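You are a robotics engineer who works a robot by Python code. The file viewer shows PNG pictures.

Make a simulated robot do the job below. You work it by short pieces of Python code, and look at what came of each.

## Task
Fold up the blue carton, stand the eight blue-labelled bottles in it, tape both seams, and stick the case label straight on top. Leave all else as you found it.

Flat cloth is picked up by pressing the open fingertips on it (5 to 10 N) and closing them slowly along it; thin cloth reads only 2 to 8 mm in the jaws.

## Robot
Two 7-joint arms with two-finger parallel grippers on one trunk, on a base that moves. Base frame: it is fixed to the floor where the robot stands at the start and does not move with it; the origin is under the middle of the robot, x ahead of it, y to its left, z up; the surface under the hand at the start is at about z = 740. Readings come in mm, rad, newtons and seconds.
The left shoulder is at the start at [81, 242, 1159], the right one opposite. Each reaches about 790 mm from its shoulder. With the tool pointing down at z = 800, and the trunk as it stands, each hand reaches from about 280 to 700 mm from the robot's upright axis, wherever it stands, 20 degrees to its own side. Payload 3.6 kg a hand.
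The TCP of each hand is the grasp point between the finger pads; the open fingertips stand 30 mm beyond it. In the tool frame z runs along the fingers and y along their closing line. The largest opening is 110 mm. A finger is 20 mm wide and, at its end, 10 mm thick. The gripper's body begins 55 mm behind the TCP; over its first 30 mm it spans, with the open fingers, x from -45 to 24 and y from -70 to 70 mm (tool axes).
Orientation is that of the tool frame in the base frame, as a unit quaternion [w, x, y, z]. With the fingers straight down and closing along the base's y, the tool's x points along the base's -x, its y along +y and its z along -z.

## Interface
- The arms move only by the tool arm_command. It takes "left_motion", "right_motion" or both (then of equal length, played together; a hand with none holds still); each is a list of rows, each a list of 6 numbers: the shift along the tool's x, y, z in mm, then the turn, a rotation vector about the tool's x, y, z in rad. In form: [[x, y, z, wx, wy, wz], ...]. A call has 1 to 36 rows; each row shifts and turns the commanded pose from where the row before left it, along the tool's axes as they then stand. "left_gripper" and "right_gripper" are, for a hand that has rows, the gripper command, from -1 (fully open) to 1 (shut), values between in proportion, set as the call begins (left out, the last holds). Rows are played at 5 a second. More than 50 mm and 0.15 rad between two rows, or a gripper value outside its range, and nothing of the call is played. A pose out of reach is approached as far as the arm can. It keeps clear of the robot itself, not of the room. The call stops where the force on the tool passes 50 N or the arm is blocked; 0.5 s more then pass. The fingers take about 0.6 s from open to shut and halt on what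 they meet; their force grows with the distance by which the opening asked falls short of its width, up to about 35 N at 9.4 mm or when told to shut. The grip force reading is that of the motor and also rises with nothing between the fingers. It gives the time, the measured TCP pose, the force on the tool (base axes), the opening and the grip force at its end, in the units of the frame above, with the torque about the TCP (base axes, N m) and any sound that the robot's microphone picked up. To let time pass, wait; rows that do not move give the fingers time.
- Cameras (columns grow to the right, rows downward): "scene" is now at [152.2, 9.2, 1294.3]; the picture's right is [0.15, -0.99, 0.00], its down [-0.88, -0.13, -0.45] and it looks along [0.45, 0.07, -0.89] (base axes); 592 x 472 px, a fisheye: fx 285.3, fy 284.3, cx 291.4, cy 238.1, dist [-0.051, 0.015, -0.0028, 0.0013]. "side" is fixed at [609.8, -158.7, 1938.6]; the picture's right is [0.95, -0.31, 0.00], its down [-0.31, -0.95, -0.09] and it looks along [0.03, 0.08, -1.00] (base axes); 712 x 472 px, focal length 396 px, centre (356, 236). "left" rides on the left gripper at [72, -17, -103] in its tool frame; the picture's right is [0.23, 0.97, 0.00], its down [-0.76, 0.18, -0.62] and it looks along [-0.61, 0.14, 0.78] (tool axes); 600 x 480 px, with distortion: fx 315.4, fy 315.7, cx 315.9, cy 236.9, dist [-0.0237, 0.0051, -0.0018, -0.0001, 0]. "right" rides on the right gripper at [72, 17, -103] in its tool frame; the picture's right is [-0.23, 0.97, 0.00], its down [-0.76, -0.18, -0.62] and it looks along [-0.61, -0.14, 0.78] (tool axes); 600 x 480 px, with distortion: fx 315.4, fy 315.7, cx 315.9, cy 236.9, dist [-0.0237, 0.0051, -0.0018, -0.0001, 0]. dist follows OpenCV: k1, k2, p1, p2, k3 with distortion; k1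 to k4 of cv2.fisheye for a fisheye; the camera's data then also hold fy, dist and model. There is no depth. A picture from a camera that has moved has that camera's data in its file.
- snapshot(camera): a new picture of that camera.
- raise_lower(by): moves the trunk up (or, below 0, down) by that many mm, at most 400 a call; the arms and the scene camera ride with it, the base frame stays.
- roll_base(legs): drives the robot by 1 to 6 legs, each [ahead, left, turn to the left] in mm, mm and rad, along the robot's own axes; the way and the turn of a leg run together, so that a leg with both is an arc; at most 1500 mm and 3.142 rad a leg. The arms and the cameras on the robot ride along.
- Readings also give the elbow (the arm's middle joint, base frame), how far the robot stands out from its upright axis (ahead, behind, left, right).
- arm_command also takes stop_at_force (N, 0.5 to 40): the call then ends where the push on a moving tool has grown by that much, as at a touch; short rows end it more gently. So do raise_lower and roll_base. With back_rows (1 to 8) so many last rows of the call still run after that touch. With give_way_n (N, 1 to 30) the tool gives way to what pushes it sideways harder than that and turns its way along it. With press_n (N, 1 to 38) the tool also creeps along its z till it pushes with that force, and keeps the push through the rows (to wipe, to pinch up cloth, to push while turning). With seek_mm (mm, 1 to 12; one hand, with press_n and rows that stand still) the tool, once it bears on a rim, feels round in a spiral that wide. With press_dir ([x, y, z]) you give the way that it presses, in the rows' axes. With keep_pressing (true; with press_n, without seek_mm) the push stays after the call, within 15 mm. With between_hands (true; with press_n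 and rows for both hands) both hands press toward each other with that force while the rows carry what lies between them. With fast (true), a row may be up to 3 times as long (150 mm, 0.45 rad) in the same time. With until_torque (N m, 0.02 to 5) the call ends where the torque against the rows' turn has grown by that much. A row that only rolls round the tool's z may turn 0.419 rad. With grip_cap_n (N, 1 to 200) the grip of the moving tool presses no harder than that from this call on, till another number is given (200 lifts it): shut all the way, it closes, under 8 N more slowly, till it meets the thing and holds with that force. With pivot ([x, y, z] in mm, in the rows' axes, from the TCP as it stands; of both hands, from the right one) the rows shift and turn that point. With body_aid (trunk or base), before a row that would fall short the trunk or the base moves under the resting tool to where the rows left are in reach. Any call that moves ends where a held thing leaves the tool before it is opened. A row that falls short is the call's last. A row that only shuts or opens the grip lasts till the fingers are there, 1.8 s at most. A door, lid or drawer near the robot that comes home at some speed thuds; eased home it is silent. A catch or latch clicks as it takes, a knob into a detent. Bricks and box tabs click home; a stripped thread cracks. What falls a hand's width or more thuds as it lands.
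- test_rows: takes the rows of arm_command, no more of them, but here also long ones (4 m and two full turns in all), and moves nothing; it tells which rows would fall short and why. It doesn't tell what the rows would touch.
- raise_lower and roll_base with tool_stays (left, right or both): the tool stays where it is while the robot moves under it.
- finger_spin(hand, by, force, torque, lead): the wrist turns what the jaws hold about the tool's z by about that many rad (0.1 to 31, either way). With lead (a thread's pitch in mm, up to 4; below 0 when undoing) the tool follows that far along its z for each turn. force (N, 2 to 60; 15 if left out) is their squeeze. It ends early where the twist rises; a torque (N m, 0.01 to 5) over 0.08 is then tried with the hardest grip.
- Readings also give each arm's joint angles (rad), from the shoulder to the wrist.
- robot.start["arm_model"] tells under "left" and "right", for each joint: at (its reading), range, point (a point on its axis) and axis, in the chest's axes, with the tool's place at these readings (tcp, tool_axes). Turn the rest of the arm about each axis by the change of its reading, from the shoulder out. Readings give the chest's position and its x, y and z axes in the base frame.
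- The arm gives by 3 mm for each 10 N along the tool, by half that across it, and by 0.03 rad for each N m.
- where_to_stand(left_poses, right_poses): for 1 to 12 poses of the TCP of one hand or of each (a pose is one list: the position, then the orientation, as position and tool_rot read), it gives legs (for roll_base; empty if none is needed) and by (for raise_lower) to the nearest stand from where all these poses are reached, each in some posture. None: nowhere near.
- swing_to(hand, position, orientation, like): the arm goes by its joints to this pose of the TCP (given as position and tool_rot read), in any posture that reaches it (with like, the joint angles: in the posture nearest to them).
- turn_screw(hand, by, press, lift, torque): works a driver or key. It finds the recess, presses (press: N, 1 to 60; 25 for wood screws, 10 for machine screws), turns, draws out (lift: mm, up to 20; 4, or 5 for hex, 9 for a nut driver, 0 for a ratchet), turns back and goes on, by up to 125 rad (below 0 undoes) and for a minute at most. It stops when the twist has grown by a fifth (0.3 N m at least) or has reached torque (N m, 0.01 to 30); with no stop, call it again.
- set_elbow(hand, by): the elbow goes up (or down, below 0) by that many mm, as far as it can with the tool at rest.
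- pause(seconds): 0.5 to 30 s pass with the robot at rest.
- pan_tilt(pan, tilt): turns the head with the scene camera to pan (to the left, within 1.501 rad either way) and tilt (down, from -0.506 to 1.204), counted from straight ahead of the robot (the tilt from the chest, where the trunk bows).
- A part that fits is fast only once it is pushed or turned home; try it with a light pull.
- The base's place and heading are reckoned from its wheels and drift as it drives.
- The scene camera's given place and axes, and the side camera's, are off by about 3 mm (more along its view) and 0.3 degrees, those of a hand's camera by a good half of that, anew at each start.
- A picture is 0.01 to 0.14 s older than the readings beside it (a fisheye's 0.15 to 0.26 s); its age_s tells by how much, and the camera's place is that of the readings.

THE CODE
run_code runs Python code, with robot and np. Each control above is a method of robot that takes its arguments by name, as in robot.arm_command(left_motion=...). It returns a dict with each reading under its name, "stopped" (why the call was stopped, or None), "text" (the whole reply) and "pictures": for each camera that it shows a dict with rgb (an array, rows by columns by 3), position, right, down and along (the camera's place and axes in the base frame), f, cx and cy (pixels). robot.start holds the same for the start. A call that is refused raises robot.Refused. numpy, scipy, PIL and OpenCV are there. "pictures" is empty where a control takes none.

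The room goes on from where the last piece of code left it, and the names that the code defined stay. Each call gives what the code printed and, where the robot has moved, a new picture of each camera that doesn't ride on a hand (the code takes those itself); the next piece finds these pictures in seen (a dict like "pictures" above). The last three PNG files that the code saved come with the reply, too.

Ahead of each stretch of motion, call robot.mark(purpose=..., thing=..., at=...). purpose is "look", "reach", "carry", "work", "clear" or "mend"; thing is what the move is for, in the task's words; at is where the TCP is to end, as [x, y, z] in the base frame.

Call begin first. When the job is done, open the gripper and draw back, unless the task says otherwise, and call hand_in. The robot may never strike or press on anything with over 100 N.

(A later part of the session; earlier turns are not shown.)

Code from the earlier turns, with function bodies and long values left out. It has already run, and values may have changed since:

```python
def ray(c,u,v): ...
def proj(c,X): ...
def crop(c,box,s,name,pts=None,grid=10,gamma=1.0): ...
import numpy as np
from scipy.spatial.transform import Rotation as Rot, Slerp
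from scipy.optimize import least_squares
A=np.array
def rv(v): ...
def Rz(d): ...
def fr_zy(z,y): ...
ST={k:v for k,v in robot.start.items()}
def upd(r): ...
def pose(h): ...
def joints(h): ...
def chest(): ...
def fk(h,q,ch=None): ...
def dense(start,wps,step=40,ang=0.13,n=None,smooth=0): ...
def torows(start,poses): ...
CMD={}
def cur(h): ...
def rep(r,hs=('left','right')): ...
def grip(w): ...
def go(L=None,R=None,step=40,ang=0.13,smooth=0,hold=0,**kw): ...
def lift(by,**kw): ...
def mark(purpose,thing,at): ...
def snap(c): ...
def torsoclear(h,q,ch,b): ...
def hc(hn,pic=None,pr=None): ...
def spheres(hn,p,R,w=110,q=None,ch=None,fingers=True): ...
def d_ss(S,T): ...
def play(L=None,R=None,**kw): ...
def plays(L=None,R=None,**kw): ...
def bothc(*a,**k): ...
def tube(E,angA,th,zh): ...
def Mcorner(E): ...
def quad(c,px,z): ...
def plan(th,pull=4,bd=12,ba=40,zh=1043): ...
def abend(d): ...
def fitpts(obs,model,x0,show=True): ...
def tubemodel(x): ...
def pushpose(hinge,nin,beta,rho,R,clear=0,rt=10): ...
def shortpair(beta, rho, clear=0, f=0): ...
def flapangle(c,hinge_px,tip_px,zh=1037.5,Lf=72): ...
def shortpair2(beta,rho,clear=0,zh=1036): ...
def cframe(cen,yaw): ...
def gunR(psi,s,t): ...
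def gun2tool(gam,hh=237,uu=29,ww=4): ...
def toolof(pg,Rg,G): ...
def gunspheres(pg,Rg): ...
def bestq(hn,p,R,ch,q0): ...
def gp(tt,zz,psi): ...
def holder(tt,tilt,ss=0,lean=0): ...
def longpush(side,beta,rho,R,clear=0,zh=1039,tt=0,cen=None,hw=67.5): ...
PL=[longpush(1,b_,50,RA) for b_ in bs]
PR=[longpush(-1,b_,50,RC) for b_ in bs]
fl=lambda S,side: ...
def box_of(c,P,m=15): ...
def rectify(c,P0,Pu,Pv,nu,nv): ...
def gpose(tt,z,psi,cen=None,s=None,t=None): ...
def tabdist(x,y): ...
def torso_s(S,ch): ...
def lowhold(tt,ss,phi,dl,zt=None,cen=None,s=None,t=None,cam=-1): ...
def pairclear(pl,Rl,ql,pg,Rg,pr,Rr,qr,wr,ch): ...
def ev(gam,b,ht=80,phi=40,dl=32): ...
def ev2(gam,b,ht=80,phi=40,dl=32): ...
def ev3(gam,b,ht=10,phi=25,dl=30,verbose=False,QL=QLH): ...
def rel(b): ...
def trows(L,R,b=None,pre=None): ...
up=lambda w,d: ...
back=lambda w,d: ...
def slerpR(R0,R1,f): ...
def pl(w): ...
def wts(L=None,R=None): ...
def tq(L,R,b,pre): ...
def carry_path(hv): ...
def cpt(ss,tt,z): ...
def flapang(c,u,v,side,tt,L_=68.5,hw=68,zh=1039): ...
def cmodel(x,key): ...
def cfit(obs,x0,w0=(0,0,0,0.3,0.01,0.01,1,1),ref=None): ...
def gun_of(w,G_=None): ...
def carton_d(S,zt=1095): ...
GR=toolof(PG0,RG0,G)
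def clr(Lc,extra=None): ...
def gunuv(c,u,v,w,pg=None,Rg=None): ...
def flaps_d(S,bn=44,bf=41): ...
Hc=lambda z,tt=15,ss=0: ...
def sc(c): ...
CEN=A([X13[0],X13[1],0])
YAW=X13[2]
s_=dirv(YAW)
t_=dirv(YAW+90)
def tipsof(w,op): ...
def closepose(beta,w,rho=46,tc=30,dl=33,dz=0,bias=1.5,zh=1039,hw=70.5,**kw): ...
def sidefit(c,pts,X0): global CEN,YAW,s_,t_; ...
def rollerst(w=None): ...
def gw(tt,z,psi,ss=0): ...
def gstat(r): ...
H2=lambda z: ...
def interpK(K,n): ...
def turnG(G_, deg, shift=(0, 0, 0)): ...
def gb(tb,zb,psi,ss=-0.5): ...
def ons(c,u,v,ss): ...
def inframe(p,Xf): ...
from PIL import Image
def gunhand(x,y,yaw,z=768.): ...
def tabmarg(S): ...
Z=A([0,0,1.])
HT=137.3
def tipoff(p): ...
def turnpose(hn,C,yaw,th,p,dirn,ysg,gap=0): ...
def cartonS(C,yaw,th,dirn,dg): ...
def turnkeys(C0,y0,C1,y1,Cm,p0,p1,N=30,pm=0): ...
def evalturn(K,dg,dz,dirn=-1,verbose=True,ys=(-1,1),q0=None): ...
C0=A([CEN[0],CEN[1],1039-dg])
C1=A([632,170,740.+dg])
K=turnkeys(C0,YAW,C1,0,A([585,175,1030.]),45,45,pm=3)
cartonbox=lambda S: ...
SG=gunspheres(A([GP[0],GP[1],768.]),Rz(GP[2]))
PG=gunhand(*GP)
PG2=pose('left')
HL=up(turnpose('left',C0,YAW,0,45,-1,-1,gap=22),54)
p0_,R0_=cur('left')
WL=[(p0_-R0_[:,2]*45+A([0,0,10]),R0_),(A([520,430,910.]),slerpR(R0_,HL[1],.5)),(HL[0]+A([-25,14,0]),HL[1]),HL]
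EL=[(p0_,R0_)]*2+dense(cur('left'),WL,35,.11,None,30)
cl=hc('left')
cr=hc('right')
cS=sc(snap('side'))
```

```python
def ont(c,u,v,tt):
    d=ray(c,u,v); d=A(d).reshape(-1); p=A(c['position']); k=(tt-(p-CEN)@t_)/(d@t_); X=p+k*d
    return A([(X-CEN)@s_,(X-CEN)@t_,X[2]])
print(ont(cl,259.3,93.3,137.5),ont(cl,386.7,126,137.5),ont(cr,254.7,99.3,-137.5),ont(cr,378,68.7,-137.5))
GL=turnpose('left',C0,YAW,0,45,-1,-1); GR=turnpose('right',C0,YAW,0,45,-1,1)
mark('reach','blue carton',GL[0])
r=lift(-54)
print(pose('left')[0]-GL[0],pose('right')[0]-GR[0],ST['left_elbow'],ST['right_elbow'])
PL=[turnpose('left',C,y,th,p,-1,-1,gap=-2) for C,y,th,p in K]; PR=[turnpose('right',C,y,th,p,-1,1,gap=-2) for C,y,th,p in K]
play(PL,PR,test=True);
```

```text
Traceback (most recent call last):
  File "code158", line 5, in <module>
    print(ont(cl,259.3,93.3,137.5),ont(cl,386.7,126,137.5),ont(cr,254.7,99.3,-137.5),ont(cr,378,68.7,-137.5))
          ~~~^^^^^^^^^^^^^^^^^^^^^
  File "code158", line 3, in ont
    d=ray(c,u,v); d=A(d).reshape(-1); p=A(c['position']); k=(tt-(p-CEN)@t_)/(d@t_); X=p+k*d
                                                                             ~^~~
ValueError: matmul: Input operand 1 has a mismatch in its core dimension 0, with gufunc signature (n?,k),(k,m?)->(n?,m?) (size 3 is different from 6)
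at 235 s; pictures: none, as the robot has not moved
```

```python
def ont(c,u,v,tt):
    p,d=ray(c,u,v); k=(tt-(p-CEN)@t_)/(d@t_); X=p+k*d
    return A([(X-CEN)@s_,(X-CEN)@t_,X[2]])
print(ont(cl,259.3,93.3,137.5),ont(cl,386.7,126,137.5),ont(cr,254.7,99.3,-137.5),ont(cr,378,68.7,-137.5))
GL=turnpose('left',C0,YAW,0,45,-1,-1); GR=turnpose('right',C0,YAW,0,45,-1,1)
mark('reach','blue carton',GL[0])
r=lift(-54)
print(pose('left')[0]-GL[0],pose('right')[0]-GR[0],ST['left_elbow'],ST['right_elbow'])
PL=[turnpose('left',C,y,th,p,-1,-1,gap=-2) for C,y,th,p in K]; PR=[turnpose('right',C,y,th,p,-1,1,gap=-2) for C,y,th,p in K]
play(PL,PR,test=True);
```

```text
[ 32.85 137.5  964.54] [-22.65 137.5  963.38] [ -16.94 -137.5   987.36] [  27.9  -137.5   985.74]
t 236.3 stopped: None stops so far: 1, the hardest at 52 N
  left [647.9, 367.9, 910.9] F [0.2, 0.0, -0.3] T [0.01, -0.01, 0.07] open 69.8 0.0 q [ 0.93  0.62 -0.59  0.77  2.19 -1.83  2.05]
  right [651.7, -0.1, 912.7] F [0.2, -0.2, 1.2] T [0.02, 0.01, 0.04] open 70.1 0.0 q [ 0.88 -0.13  0.01  0.83  1.33 -1.95  2.27]
  chest [113.5, 65.4, 1259.4] [0.9951, -0.0405, -0.09]
[ 0.65 19.81 -0.78] [ -2.77 -21.24   1.02] [361.5, 460.8, 1096.8] [367.2, -147.0, 1057.1]
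test 31 rows: every row is in reach
at 236 s; pictures: scene, side
```

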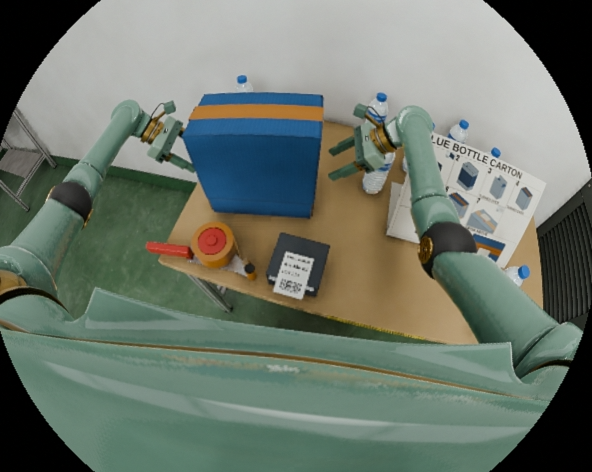

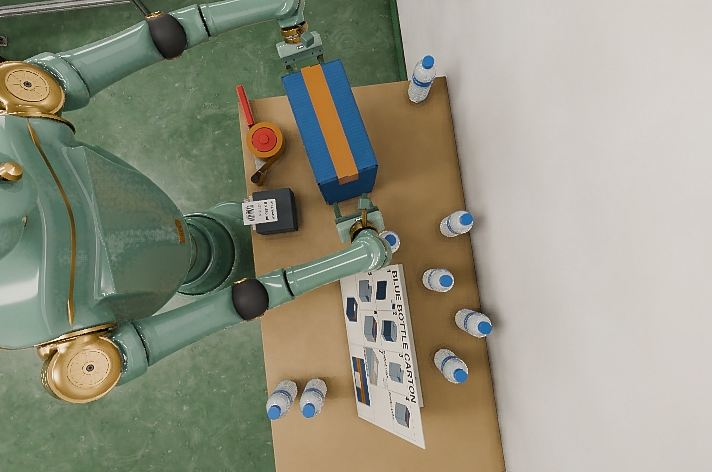

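```python
print([ont(cl,*p,137.5).round() for p in((600,106.7),(370,214.7),(86.7,0),(200,172))])
print([ont(cr,*p,-137.5).round() for p in((0,26),(274,204),(533,0),(433,171))])
C0=C0+s_*3
K=turnkeys(C0,YAW,C1,0,A([588,175,1030.]),45,45,pm=3)
GL=turnpose('left',C0,YAW,0,45,-1,-1,gap=1); GR=turnpose('right',C0,YAW,0,45,-1,1,gap=1)
r=go(L=[GL],R=[GR],step=7)
z6=[[0.]*6]*4
r=upd(robot.arm_command(left_motion=z6,right_motion=z6,press_n=8,between_hands=True)); CMD.clear(); rep(r)
print(pose('left')[0]-GL[0],pose('right')[0]-GR[0]); print(r['text'][:600])
```

```text
[array([ -79.,  138., 1008.]), array([-77., 138., 788.]), array([ 84., 138., 993.]), array([ 84., 138., 820.])]
[array([ -58., -138., 1039.]), array([ -56., -138.,  841.]), array([  73., -138.,  999.]), array([  74., -137.,  836.])]
t 237.5 stopped: None left joints allow a turn about the tool's z of: [5.236, -1.047] right joints allow a turn about the tool's z of: [0.873, -5.236] stops so far: 1, the hardest at 52 N
  left [648.7, 352.3, 910.6] F [-0.4, 6.0, -1.0] T [0.13, -0.02, -0.19] open 69.6 0.5 q [ 0.92  0.6  -0.6   0.81  2.18 -1.81  2.07]
  right [659.0, 15.8, 911.0] F [0.2, -6.5, 0.0] T [-0.08, 0.06, -0.04] open 70.2 0.5 q [ 0.93 -0.15 -0.01  0.74  1.28 -1.87  2.21]
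   err left [-1.52  3.15 -1.08] 0.006
   err right [ 1.5  -4.41 -0.68] 0.008
t 238.6 stopped: None left_mean force: [-1.34, 8.37, -0.65] right_mean force: [0.93, -7.77, -0.94] left joints allow a turn about the tool's z of: [5.236, -1.047] right joints allow a turn about the tool's z of: [0.873, -5.236] stops so far: 1, the hardest at 52 N
  left [649.2, 352.5, 910.5] F [-0.7, 6.1, 0.6] T [0.02, 0.02, -0.22] open 69.6 0.2 q [ 0.92  0.6  -0.6   0.8   2.18 -1.81  2.07]
  right [659.0, 16.2, 911.4] F [0.9, -6.5, -1.7] T [-0.1, -0.03, -0.09] open 70.2 0.4 q [ 0.93 -0.15 -0.01  0.74  1.28 -1.87  2.22]
[-1.02  3.35 -1.18] [ 1.5  -4.01 -0.28]
clock: 238.6
left_position: [649.2, 352.5, 910.5]
left_tool_rot: [0.267, 0.661, -0.647, 0.27]
left_force: [-0.7, 6.1, 0.6]
left_mean force: [-1.34, 8.37, -0.65]
left_torque: [0.02, 0.02, -0.22]
left_opening: 69.6
left_finger_force: 0.2
left_joint angles: [0.923, 0.6, -0.602, 0.801, 2.178, -1.81, 2.068]
left_elbow: [364.7, 458.7, 1096.6]
right_position: [659.0, 16.2, 911.4]
right_tool_rot: [-0.271, 0.649, 0.66, 0.265]
right_force: [0.9, -6.5, -1.7]
right_mean force: [0.93, -7.77, -0.94]
right_torque: [-0.1, -0.03, -0.09]
right_opening: 70.2
right_finger_force: 0.4
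right_joint angles: [0.925, -0
at 239 s; pictures: scene, side
```

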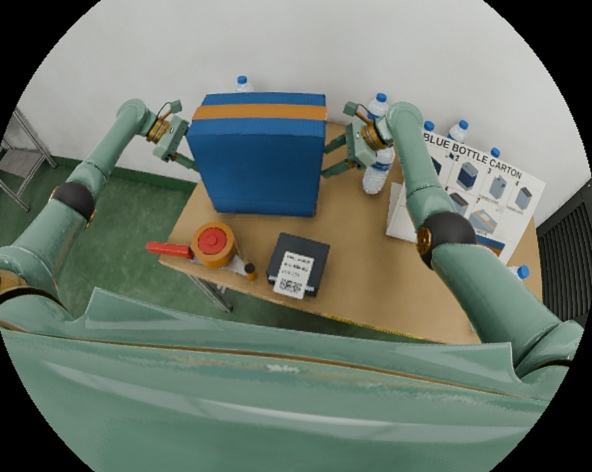

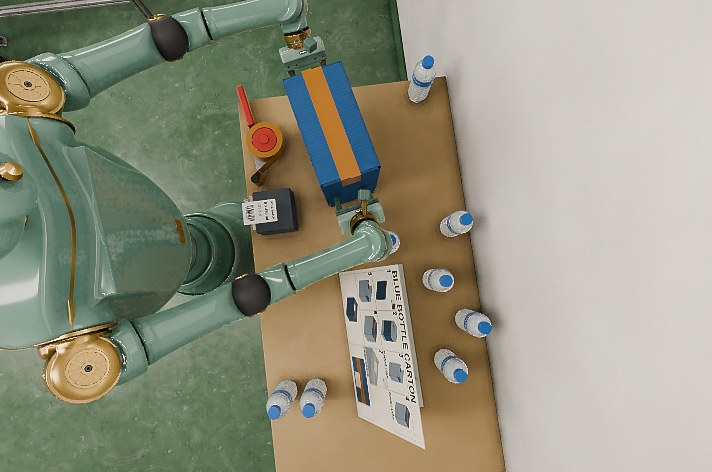

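```python
cS=sc(snap('side')); crop(cS,(265,25,395,235),6,'a.png',grid=10)
cl=hc('left'); cr=hc('right')
Image.fromarray(np.concatenate([cl['rgb'],cr['rgb']],1)).resize((1800,720),Image.LANCZOS).save('b.png')
print(robot.start['chest axes'],robot.start['chest position'],ST['chest axes'],ST['chest position'])
```

```text
[[0.9852, 0.0, -0.1713], [0.0, 1.0, -0.0001], [0.1713, 0.0001, 0.9852]] [62.7, 0.9, 1162.4] [[0.9951, -0.0405, -0.0905], [0.0407, 0.9992, -0.0001], [0.0905, -0.0036, 0.9959]] [114.9, 66.9, 1259.1]
at 239 s; pictures: a.png, b.png
```

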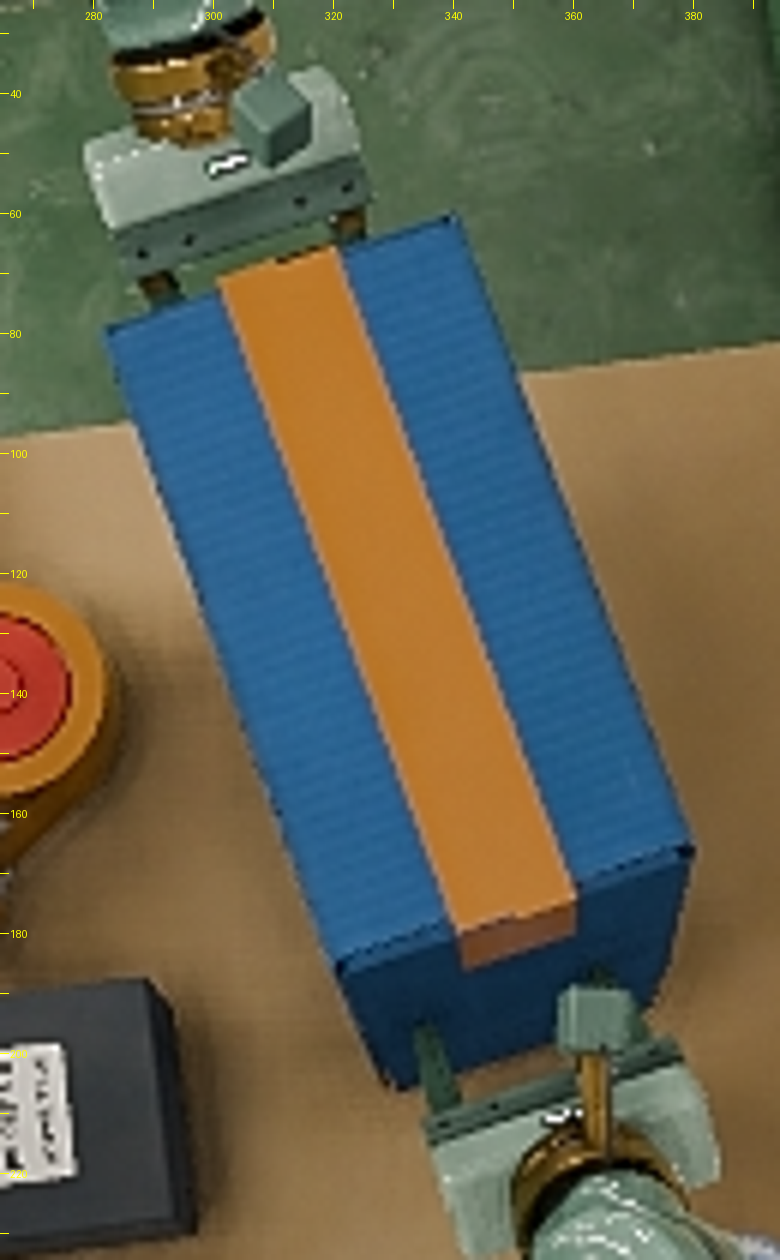

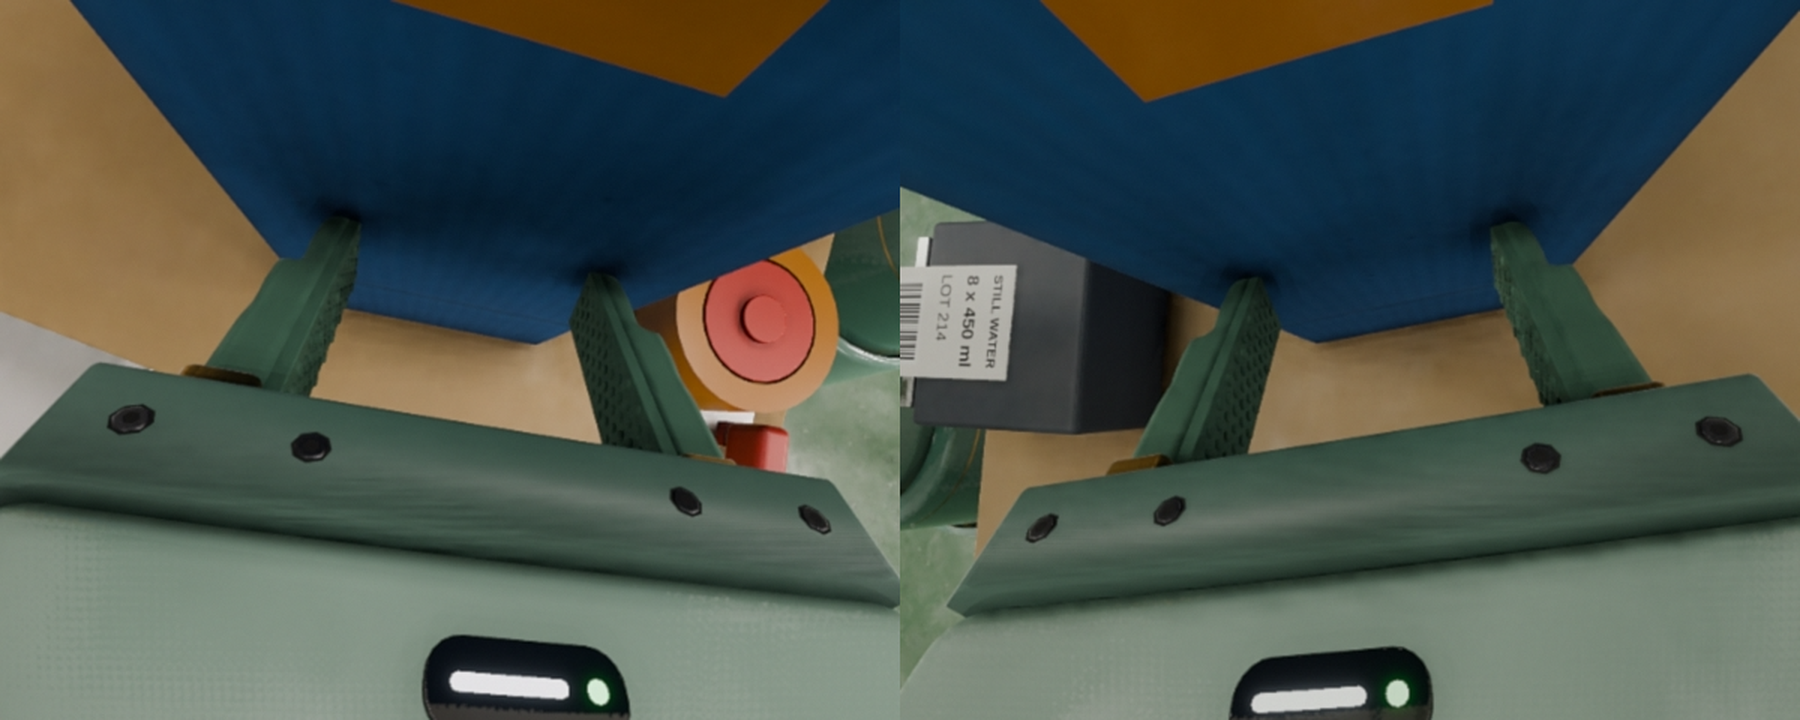

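```python
def turnpose(hn,C,yaw,th,p,dirn,ysg,gap=0):
    s=Rz(yaw)@A([1,0,0.]); t=Rz(yaw)@A([0,1,0.]); sg=1 if hn=='left' else -1
    Rr=rv(t*np.radians(th)*dirn); e1=Rr@s; w=Rr@(-Z)
    z=-sg*t*np.cos(np.radians(p))+w*np.sin(np.radians(p))
    R=fr_zy(z,ysg*e1)
    c=C+sg*t*(HT+gap+9.5*abs(np.sin(np.radians(p))))
    return c-30*z,R
def common(PLf,PRf,step,ang,nmax=36):
    c=[0]
    for i in range(1,len(PLf)):
        c.append(c[-1]+max(max(np.linalg.norm(P[i][0]-P[i-1][0])/step,np.linalg.norm(Rot.from_matrix(P[i-1][1].T@P[i][1]).as_rotvec())/ang) for P in(PLf,PRf)))
    n=int(np.ceil(c[-1])); idx=[int(round(np.interp(v,c,np.arange(len(c))))) for v in np.linspace(0,c[-1],n+1)]
    idx[-1]=len(c)-1
    return idx
C1h=C1+A([0,0,12.])
Kf=turnkeys(C0,YAW,C1h,0,A([588,175,1030.]),45,45,N=1200,pm=3)
PLf=[turnpose('left',C,y,th,p,-1,-1) for C,y,th,p in Kf]; PRf=[turnpose('right',C,y,th,p,-1,1) for C,y,th,p in Kf]
idx=common(PLf,PRf,22,0.125); print(len(idx)-1)
PL=[PLf[i] for i in idx]; PR=[PRf[i] for i in idx]
rowsL=torows(PL[0],PL[1:]); rowsR=torows(PR[0],PR[1:])
print(np.linalg.norm(A(rowsL)[:,:3],axis=1).round(),np.linalg.norm(A(rowsL)[:,3:],axis=1).round(2))
assert len(rowsL)<=36
t=robot.test_rows(left_motion=rowsL,right_motion=rowsR)['text']; print(t)
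assert 'every row is in reach' in t
mark('carry','blue carton',PL[-1][0])
r=upd(robot.arm_command(left_motion=rowsL,right_motion=rowsR,press_n=9,between_hands=True)); CMD.clear(); rep(r)
print(pose('left')[0]-PL[-1][0],pose('right')[0]-PR[-1][0],ST['left_elbow'],ST['right_elbow'])
```

```text
36
[21. 22. 22. 21. 21. 20. 14. 10.  6.  4.  2.  2.  2.  2.  2.  1.  1.  1.  1.  1.  1.  1.  1.  1.  3.  4.  4.  5.  5.  6.  7. 15. 22. 21. 21. 21.] [0.   0.03 0.05 0.05 0.06 0.11 0.12 0.12 0.12 0.12 0.12 0.12 0.12 0.12 0.12 0.12 0.13 0.12 0.12 0.12 0.12 0.12 0.12 0.12 0.12 0.12 0.12 0.12 0.12 0.12 0.12 0.12 0.11
 0.07 0.02 0.  ]
every row is in reach
t 241.7 stopped: stopped in row 14 (right hand): the arm was blocked (upper arm on the robot's body); the commanded pose is now the measured one left joints allow a turn about the tool's z of: [5.236, -2.094] right joints allow a turn about the tool's z of: [1.222, -0.175] the right upper arm leant on something, up to 55 N:  hardest press of base, trunk or arm so far: 54 N stops so far: 2, the hardest at 52 N stopped in row 14 (right hand): the arm was blocked (upper arm on the robot's body); the commanded pose is now the measured one
  left [575.3, 345.9, 1033.5] F [0.8, 1.4, -0.9] T [0.11, -0.02, -0.01] open 69.7 0.7 q [ 0.27  0.77 -0.    1.62  2.37 -1.43  1.37]
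  right [581.8, 3.1, 1032.9] F [0.5, -2.8, -1.7] T [-0.91, -0.02, 0.0] open 70.2 0.7 q [ 0.42 -0.23  0.14  1.75  1.61 -1.94  1.72]
[-56.7   10.67 115.29] [-50.2   -1.67 114.69] [225.2, 518.1, 1040.4] [250.0, -115.1, 978.5]
at 242 s; hardest press of base, trunk or arm so far: 54 N; pictures: scene, side
```

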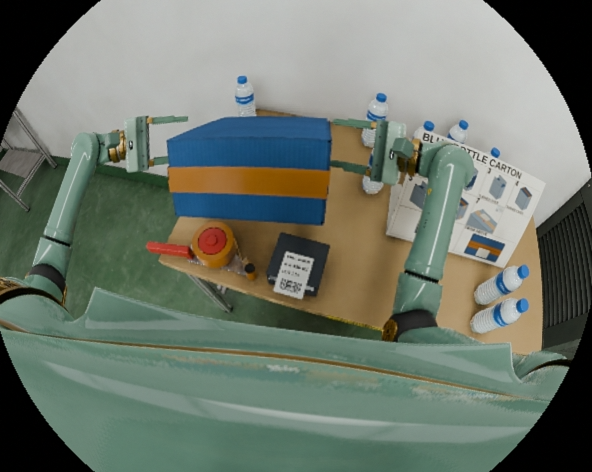

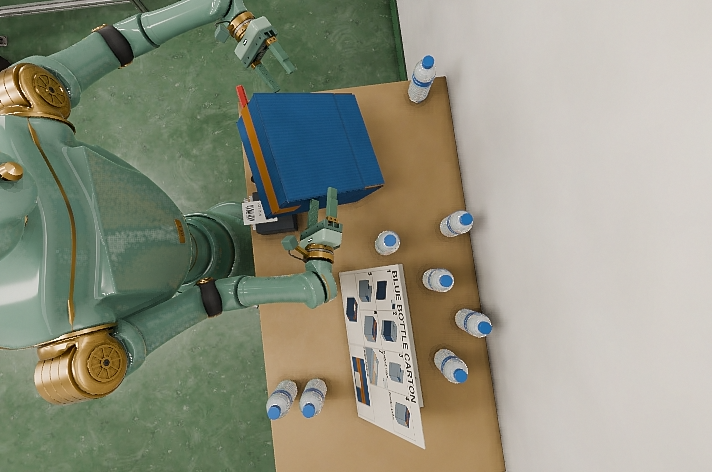

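```python
cS=sc(snap('side')); cC=snap('scene')
crop(cS,(200,0,440,290),4,'a.png',grid=20)
crop(cC,(100,60,440,330),4,'b.png',grid=20)
cl=hc('left'); cr=hc('right')
Image.fromarray(np.concatenate([cl['rgb'],cr['rgb']],1)).resize((1800,720),Image.LANCZOS).save('c.png')
print(r['text'])
```

```text
clock: 241.7
left_position: [575.3, 345.9, 1033.5]
left_tool_rot: [-0.071, -0.375, 0.7, -0.603]
left_force: [0.8, 1.4, -0.9]
left_torque: [0.11, -0.02, -0.01]
left_opening: 69.7
left_finger_force: 0.7
left_joint angles: [0.272, 0.766, -0.002, 1.625, 2.374, -1.431, 1.37]
left_elbow: [225.2, 518.1, 1040.4]
right_position: [581.8, 3.1, 1032.9]
right_tool_rot: [-0.078, 0.367, 0.707, 0.599]
right_force: [0.5, -2.8, -1.7]
right_torque: [-0.91, -0.02, 0.0]
right_opening: 70.2
right_finger_force: 0.7
right_joint angles: [0.424, -0.23, 0.138, 1.749, 1.614, -1.944, 1.721]
right_elbow: [250.0, -115.1, 978.5]
left joints allow a turn about the tool's z of: [5.236, -2.094]
right joints allow a turn about the tool's z of: [1.222, -0.175]
the right upper arm leant on something, up to 55 N
trunk travel left (down, up): [-373.0, 390.0]
robot x, y, heading: [82.1, 67.8, -0.042]
stands out: [545.0, 309.0, 536.0, 306.0]
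chest position: [115.0, 67.0, 1259.0]
chest axes: [[0.9951, -0.0405, -0.0906], [0.0407, 0.9992, -0.0002], [0.0906, -0.0035, 0.9959]]
head pan, tilt: [0.145, 1.103]
hardest press of base, trunk or arm so far: 54 N
stops so far: 2, the hardest at 52 N
stopped in row 14 (right hand): the arm was blocked (upper arm on the robot's body); the commanded pose is now the measured one
at 242 s; hardest press of base, trunk or arm so far: 54 N; pictures: a.png, b.png, c.png
```

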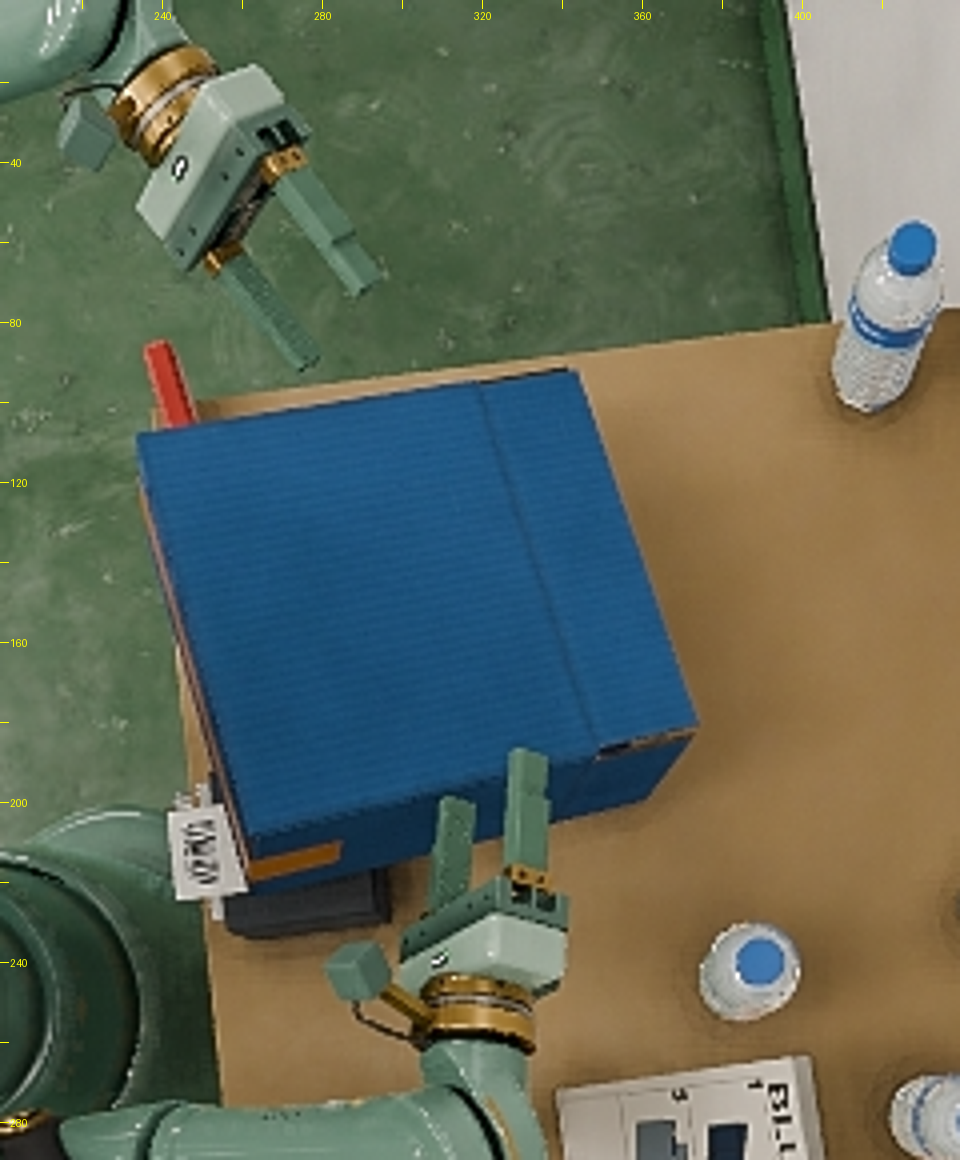

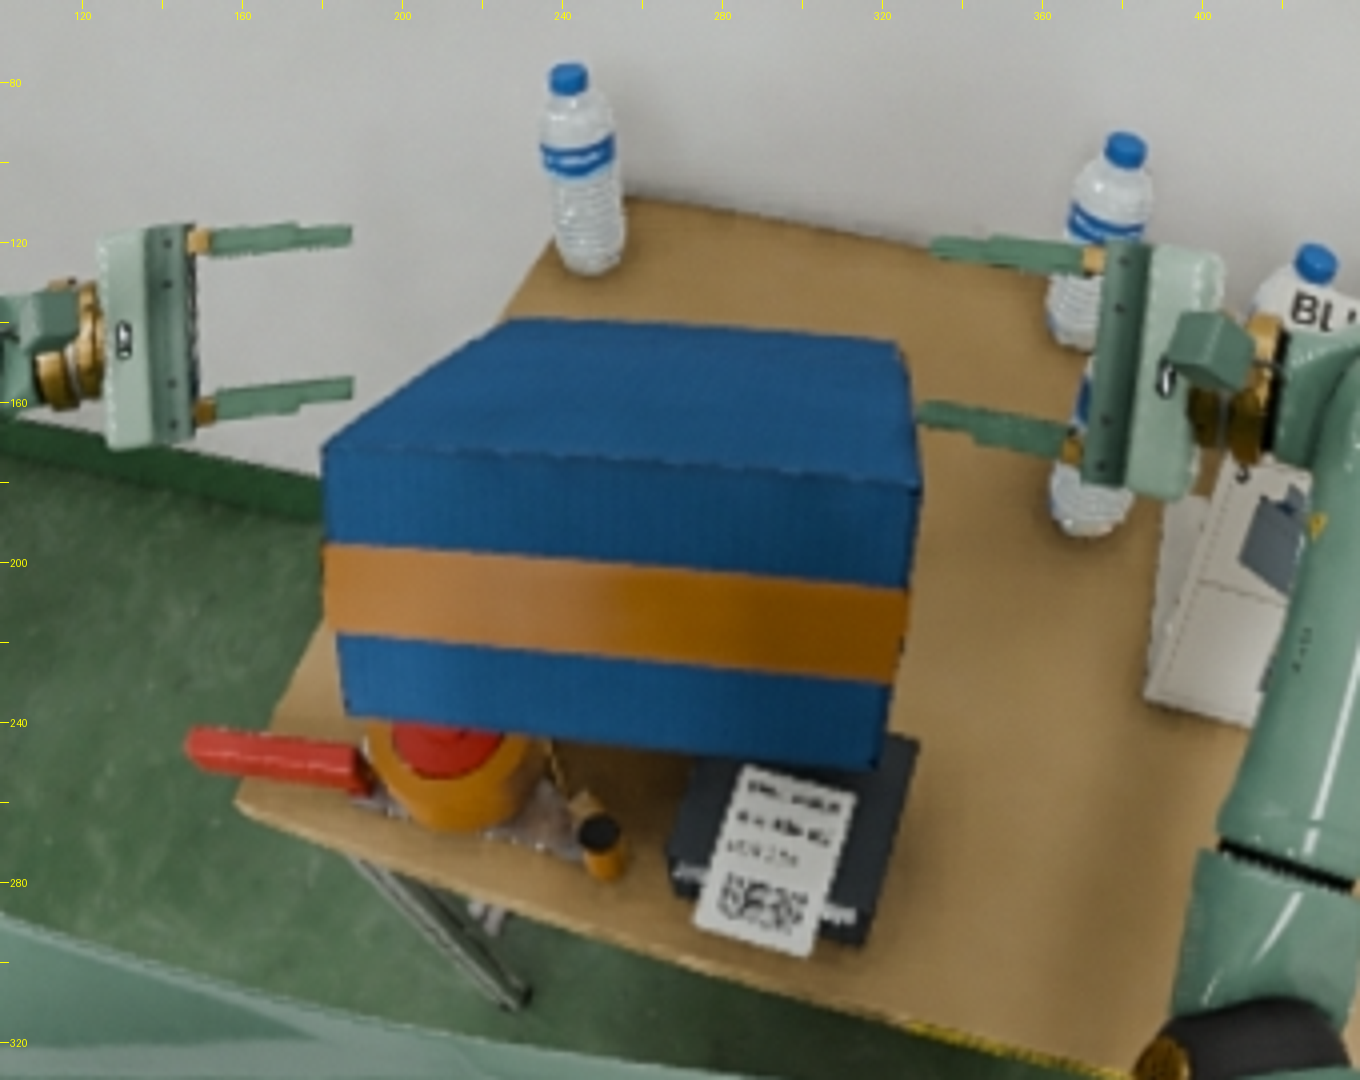

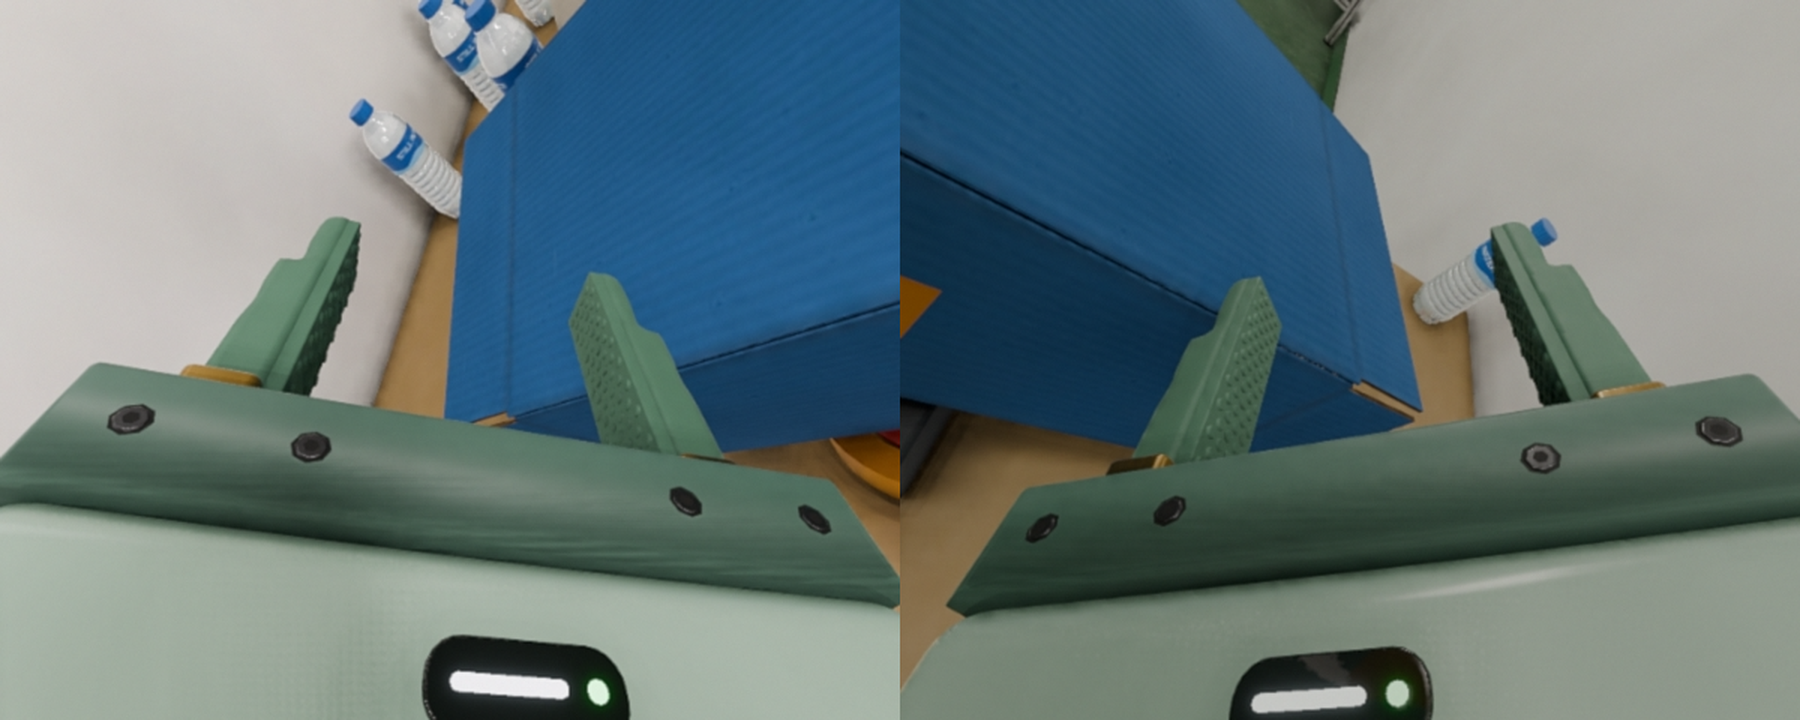

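```python
cS2=sc(snap('side')); print('still?',np.abs(cS2['rgb'].astype(float)-cS['rgb']).mean(), np.abs(cS2['rgb'][80:230,230:380].astype(float)-cS['rgb'][80:230,230:380]).mean())
# carton frame: e1 (up when lying), t (left), w (towards open end); origin centre of closed face
def bx(x,a,b,c):
    R=Rot.from_rotvec(x[3:6]).as_matrix()@np.stack([A([0,0,1.]),A([0,1.,0]),A([1.,0,0])],1)
    hb={0:x[7],1:x[7],2:x[8]}[c]; dd={0:0,1:x[9],2:x[10]}[c]
    return x[:3]+R@A([a*x[6],b*hb,dd])
obs=[(cS,(1,1,0),(234.5,108.75)),(cS,(1,-1,0),(261.25,209.25)),(cS,(1,1,1),(320,95.5)),(cS,(1,-1,1),(349.5,188.5)),(cS,(1,1,2),(344.25,92.5)),(cS,(1,-1,2),(374.75,180.5)),
 (cC,(1,1,0),(180.75,171.5)),(cC,(1,-1,0),(330,181.75)),(cC,(-1,1,0),(186.25,238.5)),(cC,(-1,-1,0),(319.5,252)),(cC,(1,1,2),(228.25,139.5)),(cC,(1,-1,2),(324.25,145.5)),
 (cl,(1,1,1),(513/1.5,416/1.5)),(cl,(1,1,2),(445/1.5,420/1.5)),(cl,(1,-1,2),(467/1.5,138/1.5)),
 (cr,(1,-1,1),(454/1.5,384/1.5)),(cr,(1,-1,2),(522/1.5,410/1.5)),(cr,(1,1,2),(469/1.5,153/1.5))]
def res(x): return np.r_[np.concatenate([(proj(c,bx(x,*k))[0]-A(uv)) for c,k,uv in obs]),(x[6:]-A([73.5,137.3,134,227,299]))*.5]
f=least_squares(res,np.r_[450,190,880,0,.25,0,73.5,137.3,134,227,299]); XB=f.x
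print(XB,np.degrees(XB[3:6])); print(f.fun[:36].reshape(-1,2).T)
RB=Rot.from_rotvec(XB[3:6]).as_matrix()@np.stack([A([0,0,1.]),A([0,1.,0]),A([1.,0,0])],1); print(RB)
for k in((-1,1,0),(-1,-1,0),(-1,1,2),(-1,-1,2),(1,1,0),(1,-1,0)): print(k,bx(XB,*k))
ch=chest(); print('torso',torsoclear('right',joints('right'),ch,ST['robot x, y, heading']),torsoclear('left',joints('left'),ch,ST['robot x, y, heading']))
print(fk('right',joints('right'),ch)[2])
```

```text
still? 0.7978500126959944 0.7952
[435.49 176.67 974.91  -0.06   0.47  -0.    63.18 137.36 130.4  212.31 292.95] [-3.64 26.88 -0.17]
[[  2.29   8.5   -3.34  -0.03  -0.32   0.14 -11.9   -2.64  -2.96   3.88  -4.53  -0.09  -8.12   4.37   4.42   8.4   -5.74  -2.95]
 [-11.62  -5.99  -2.82  -0.42   0.95   0.16  14.69   6.91   4.49  -0.1   -1.52  -7.44 -11.09   1.2    6.07  -0.16   4.53   3.23]]
[[ 0.45 -0.01  0.89]
 [ 0.06  1.   -0.02]
 [ 0.89 -0.06 -0.45]]
(-1, 1, 0) [405.32 309.94 910.19]
(-1, -1, 0) [408.56  35.76 927.18]
(-1, 1, 2) [666.7  297.89 778.27]
(-1, -1, 2) [669.78  37.61 794.4 ]
(1, 1, 0) [ 462.43  317.58 1022.65]
(1, -1, 0) [ 465.67   43.41 1039.63]
torso 29.881441020287653 245.4759486353758
[[ 127.15 -107.44 1257.49]
 [ 124.39 -175.39 1257.49]
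 [ 155.07 -155.32 1171.31]
 [ 254.18 -113.48  979.01]
 [ 348.32 -127.33  995.96]
 [ 518.08 -168.03 1084.75]
 [ 536.25 -118.37 1069.93]]
at 242 s; hardest press of base, trunk or arm so far: 54 N; pictures: none, as the robot has not moved
```

```python
cS=sc(snap('side')); cC=snap('scene')
crop(cS,(200,0,440,290),4,'a.png',grid=20)
crop(cC,(100,60,440,330),4,'b.png',grid=20)
cl=hc('left'); cr=hc('right')
Image.fromarray(np.concatenate([cl['rgb'],cr['rgb']],1)).resize((1800,720),Image.LANCZOS).save('c.png')
print({k:v for k,v in cC.items() if k!='rgb'}); print({k:v for k,v in cl.items() if k!='rgb'}); print(pose('left'))
```

```text
{'position': array([ 196.2,   71.3, 1394. ]), 'right': array([ 0.1 , -0.99,  0.  ]), 'down': array([-0.89, -0.09, -0.45]), 'along': array([ 0.45,  0.05, -0.89]), 'f': 285.3, 'cx': 291.4, 'cy': 238.1, 'fy': 284.3, 'dist': array([-0.05,  0.01, -0.  ,  0.  ]), 'model': 'fisheye', 'age_s': 0.2}
{'position': array([ 498.26,  407.21, 1113.25]), 'right': array([-0.76, -0.11, -0.65]), 'down': array([ 0.21,  0.89, -0.4 ]), 'along': array([ 0.62, -0.44, -0.65]), 'f': 315.4, 'cx': 315.9, 'cy': 236.9, 'fy': 315.7, 'dist': array([-0.02,  0.01, -0.  , -0.  ,  0.  ]), 'model': 'radial', 'age_s': 0.028}
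(array([ 575.3,  345.9, 1033.5]), array([[-0.71, -0.61,  0.35],
       [-0.44, -0.01, -0.9 ],
       [ 0.55, -0.79, -0.26]]))
at 242 s; hardest press of base, trunk or arm so far: 54 N; pictures: a.png, b.png, c.png
```

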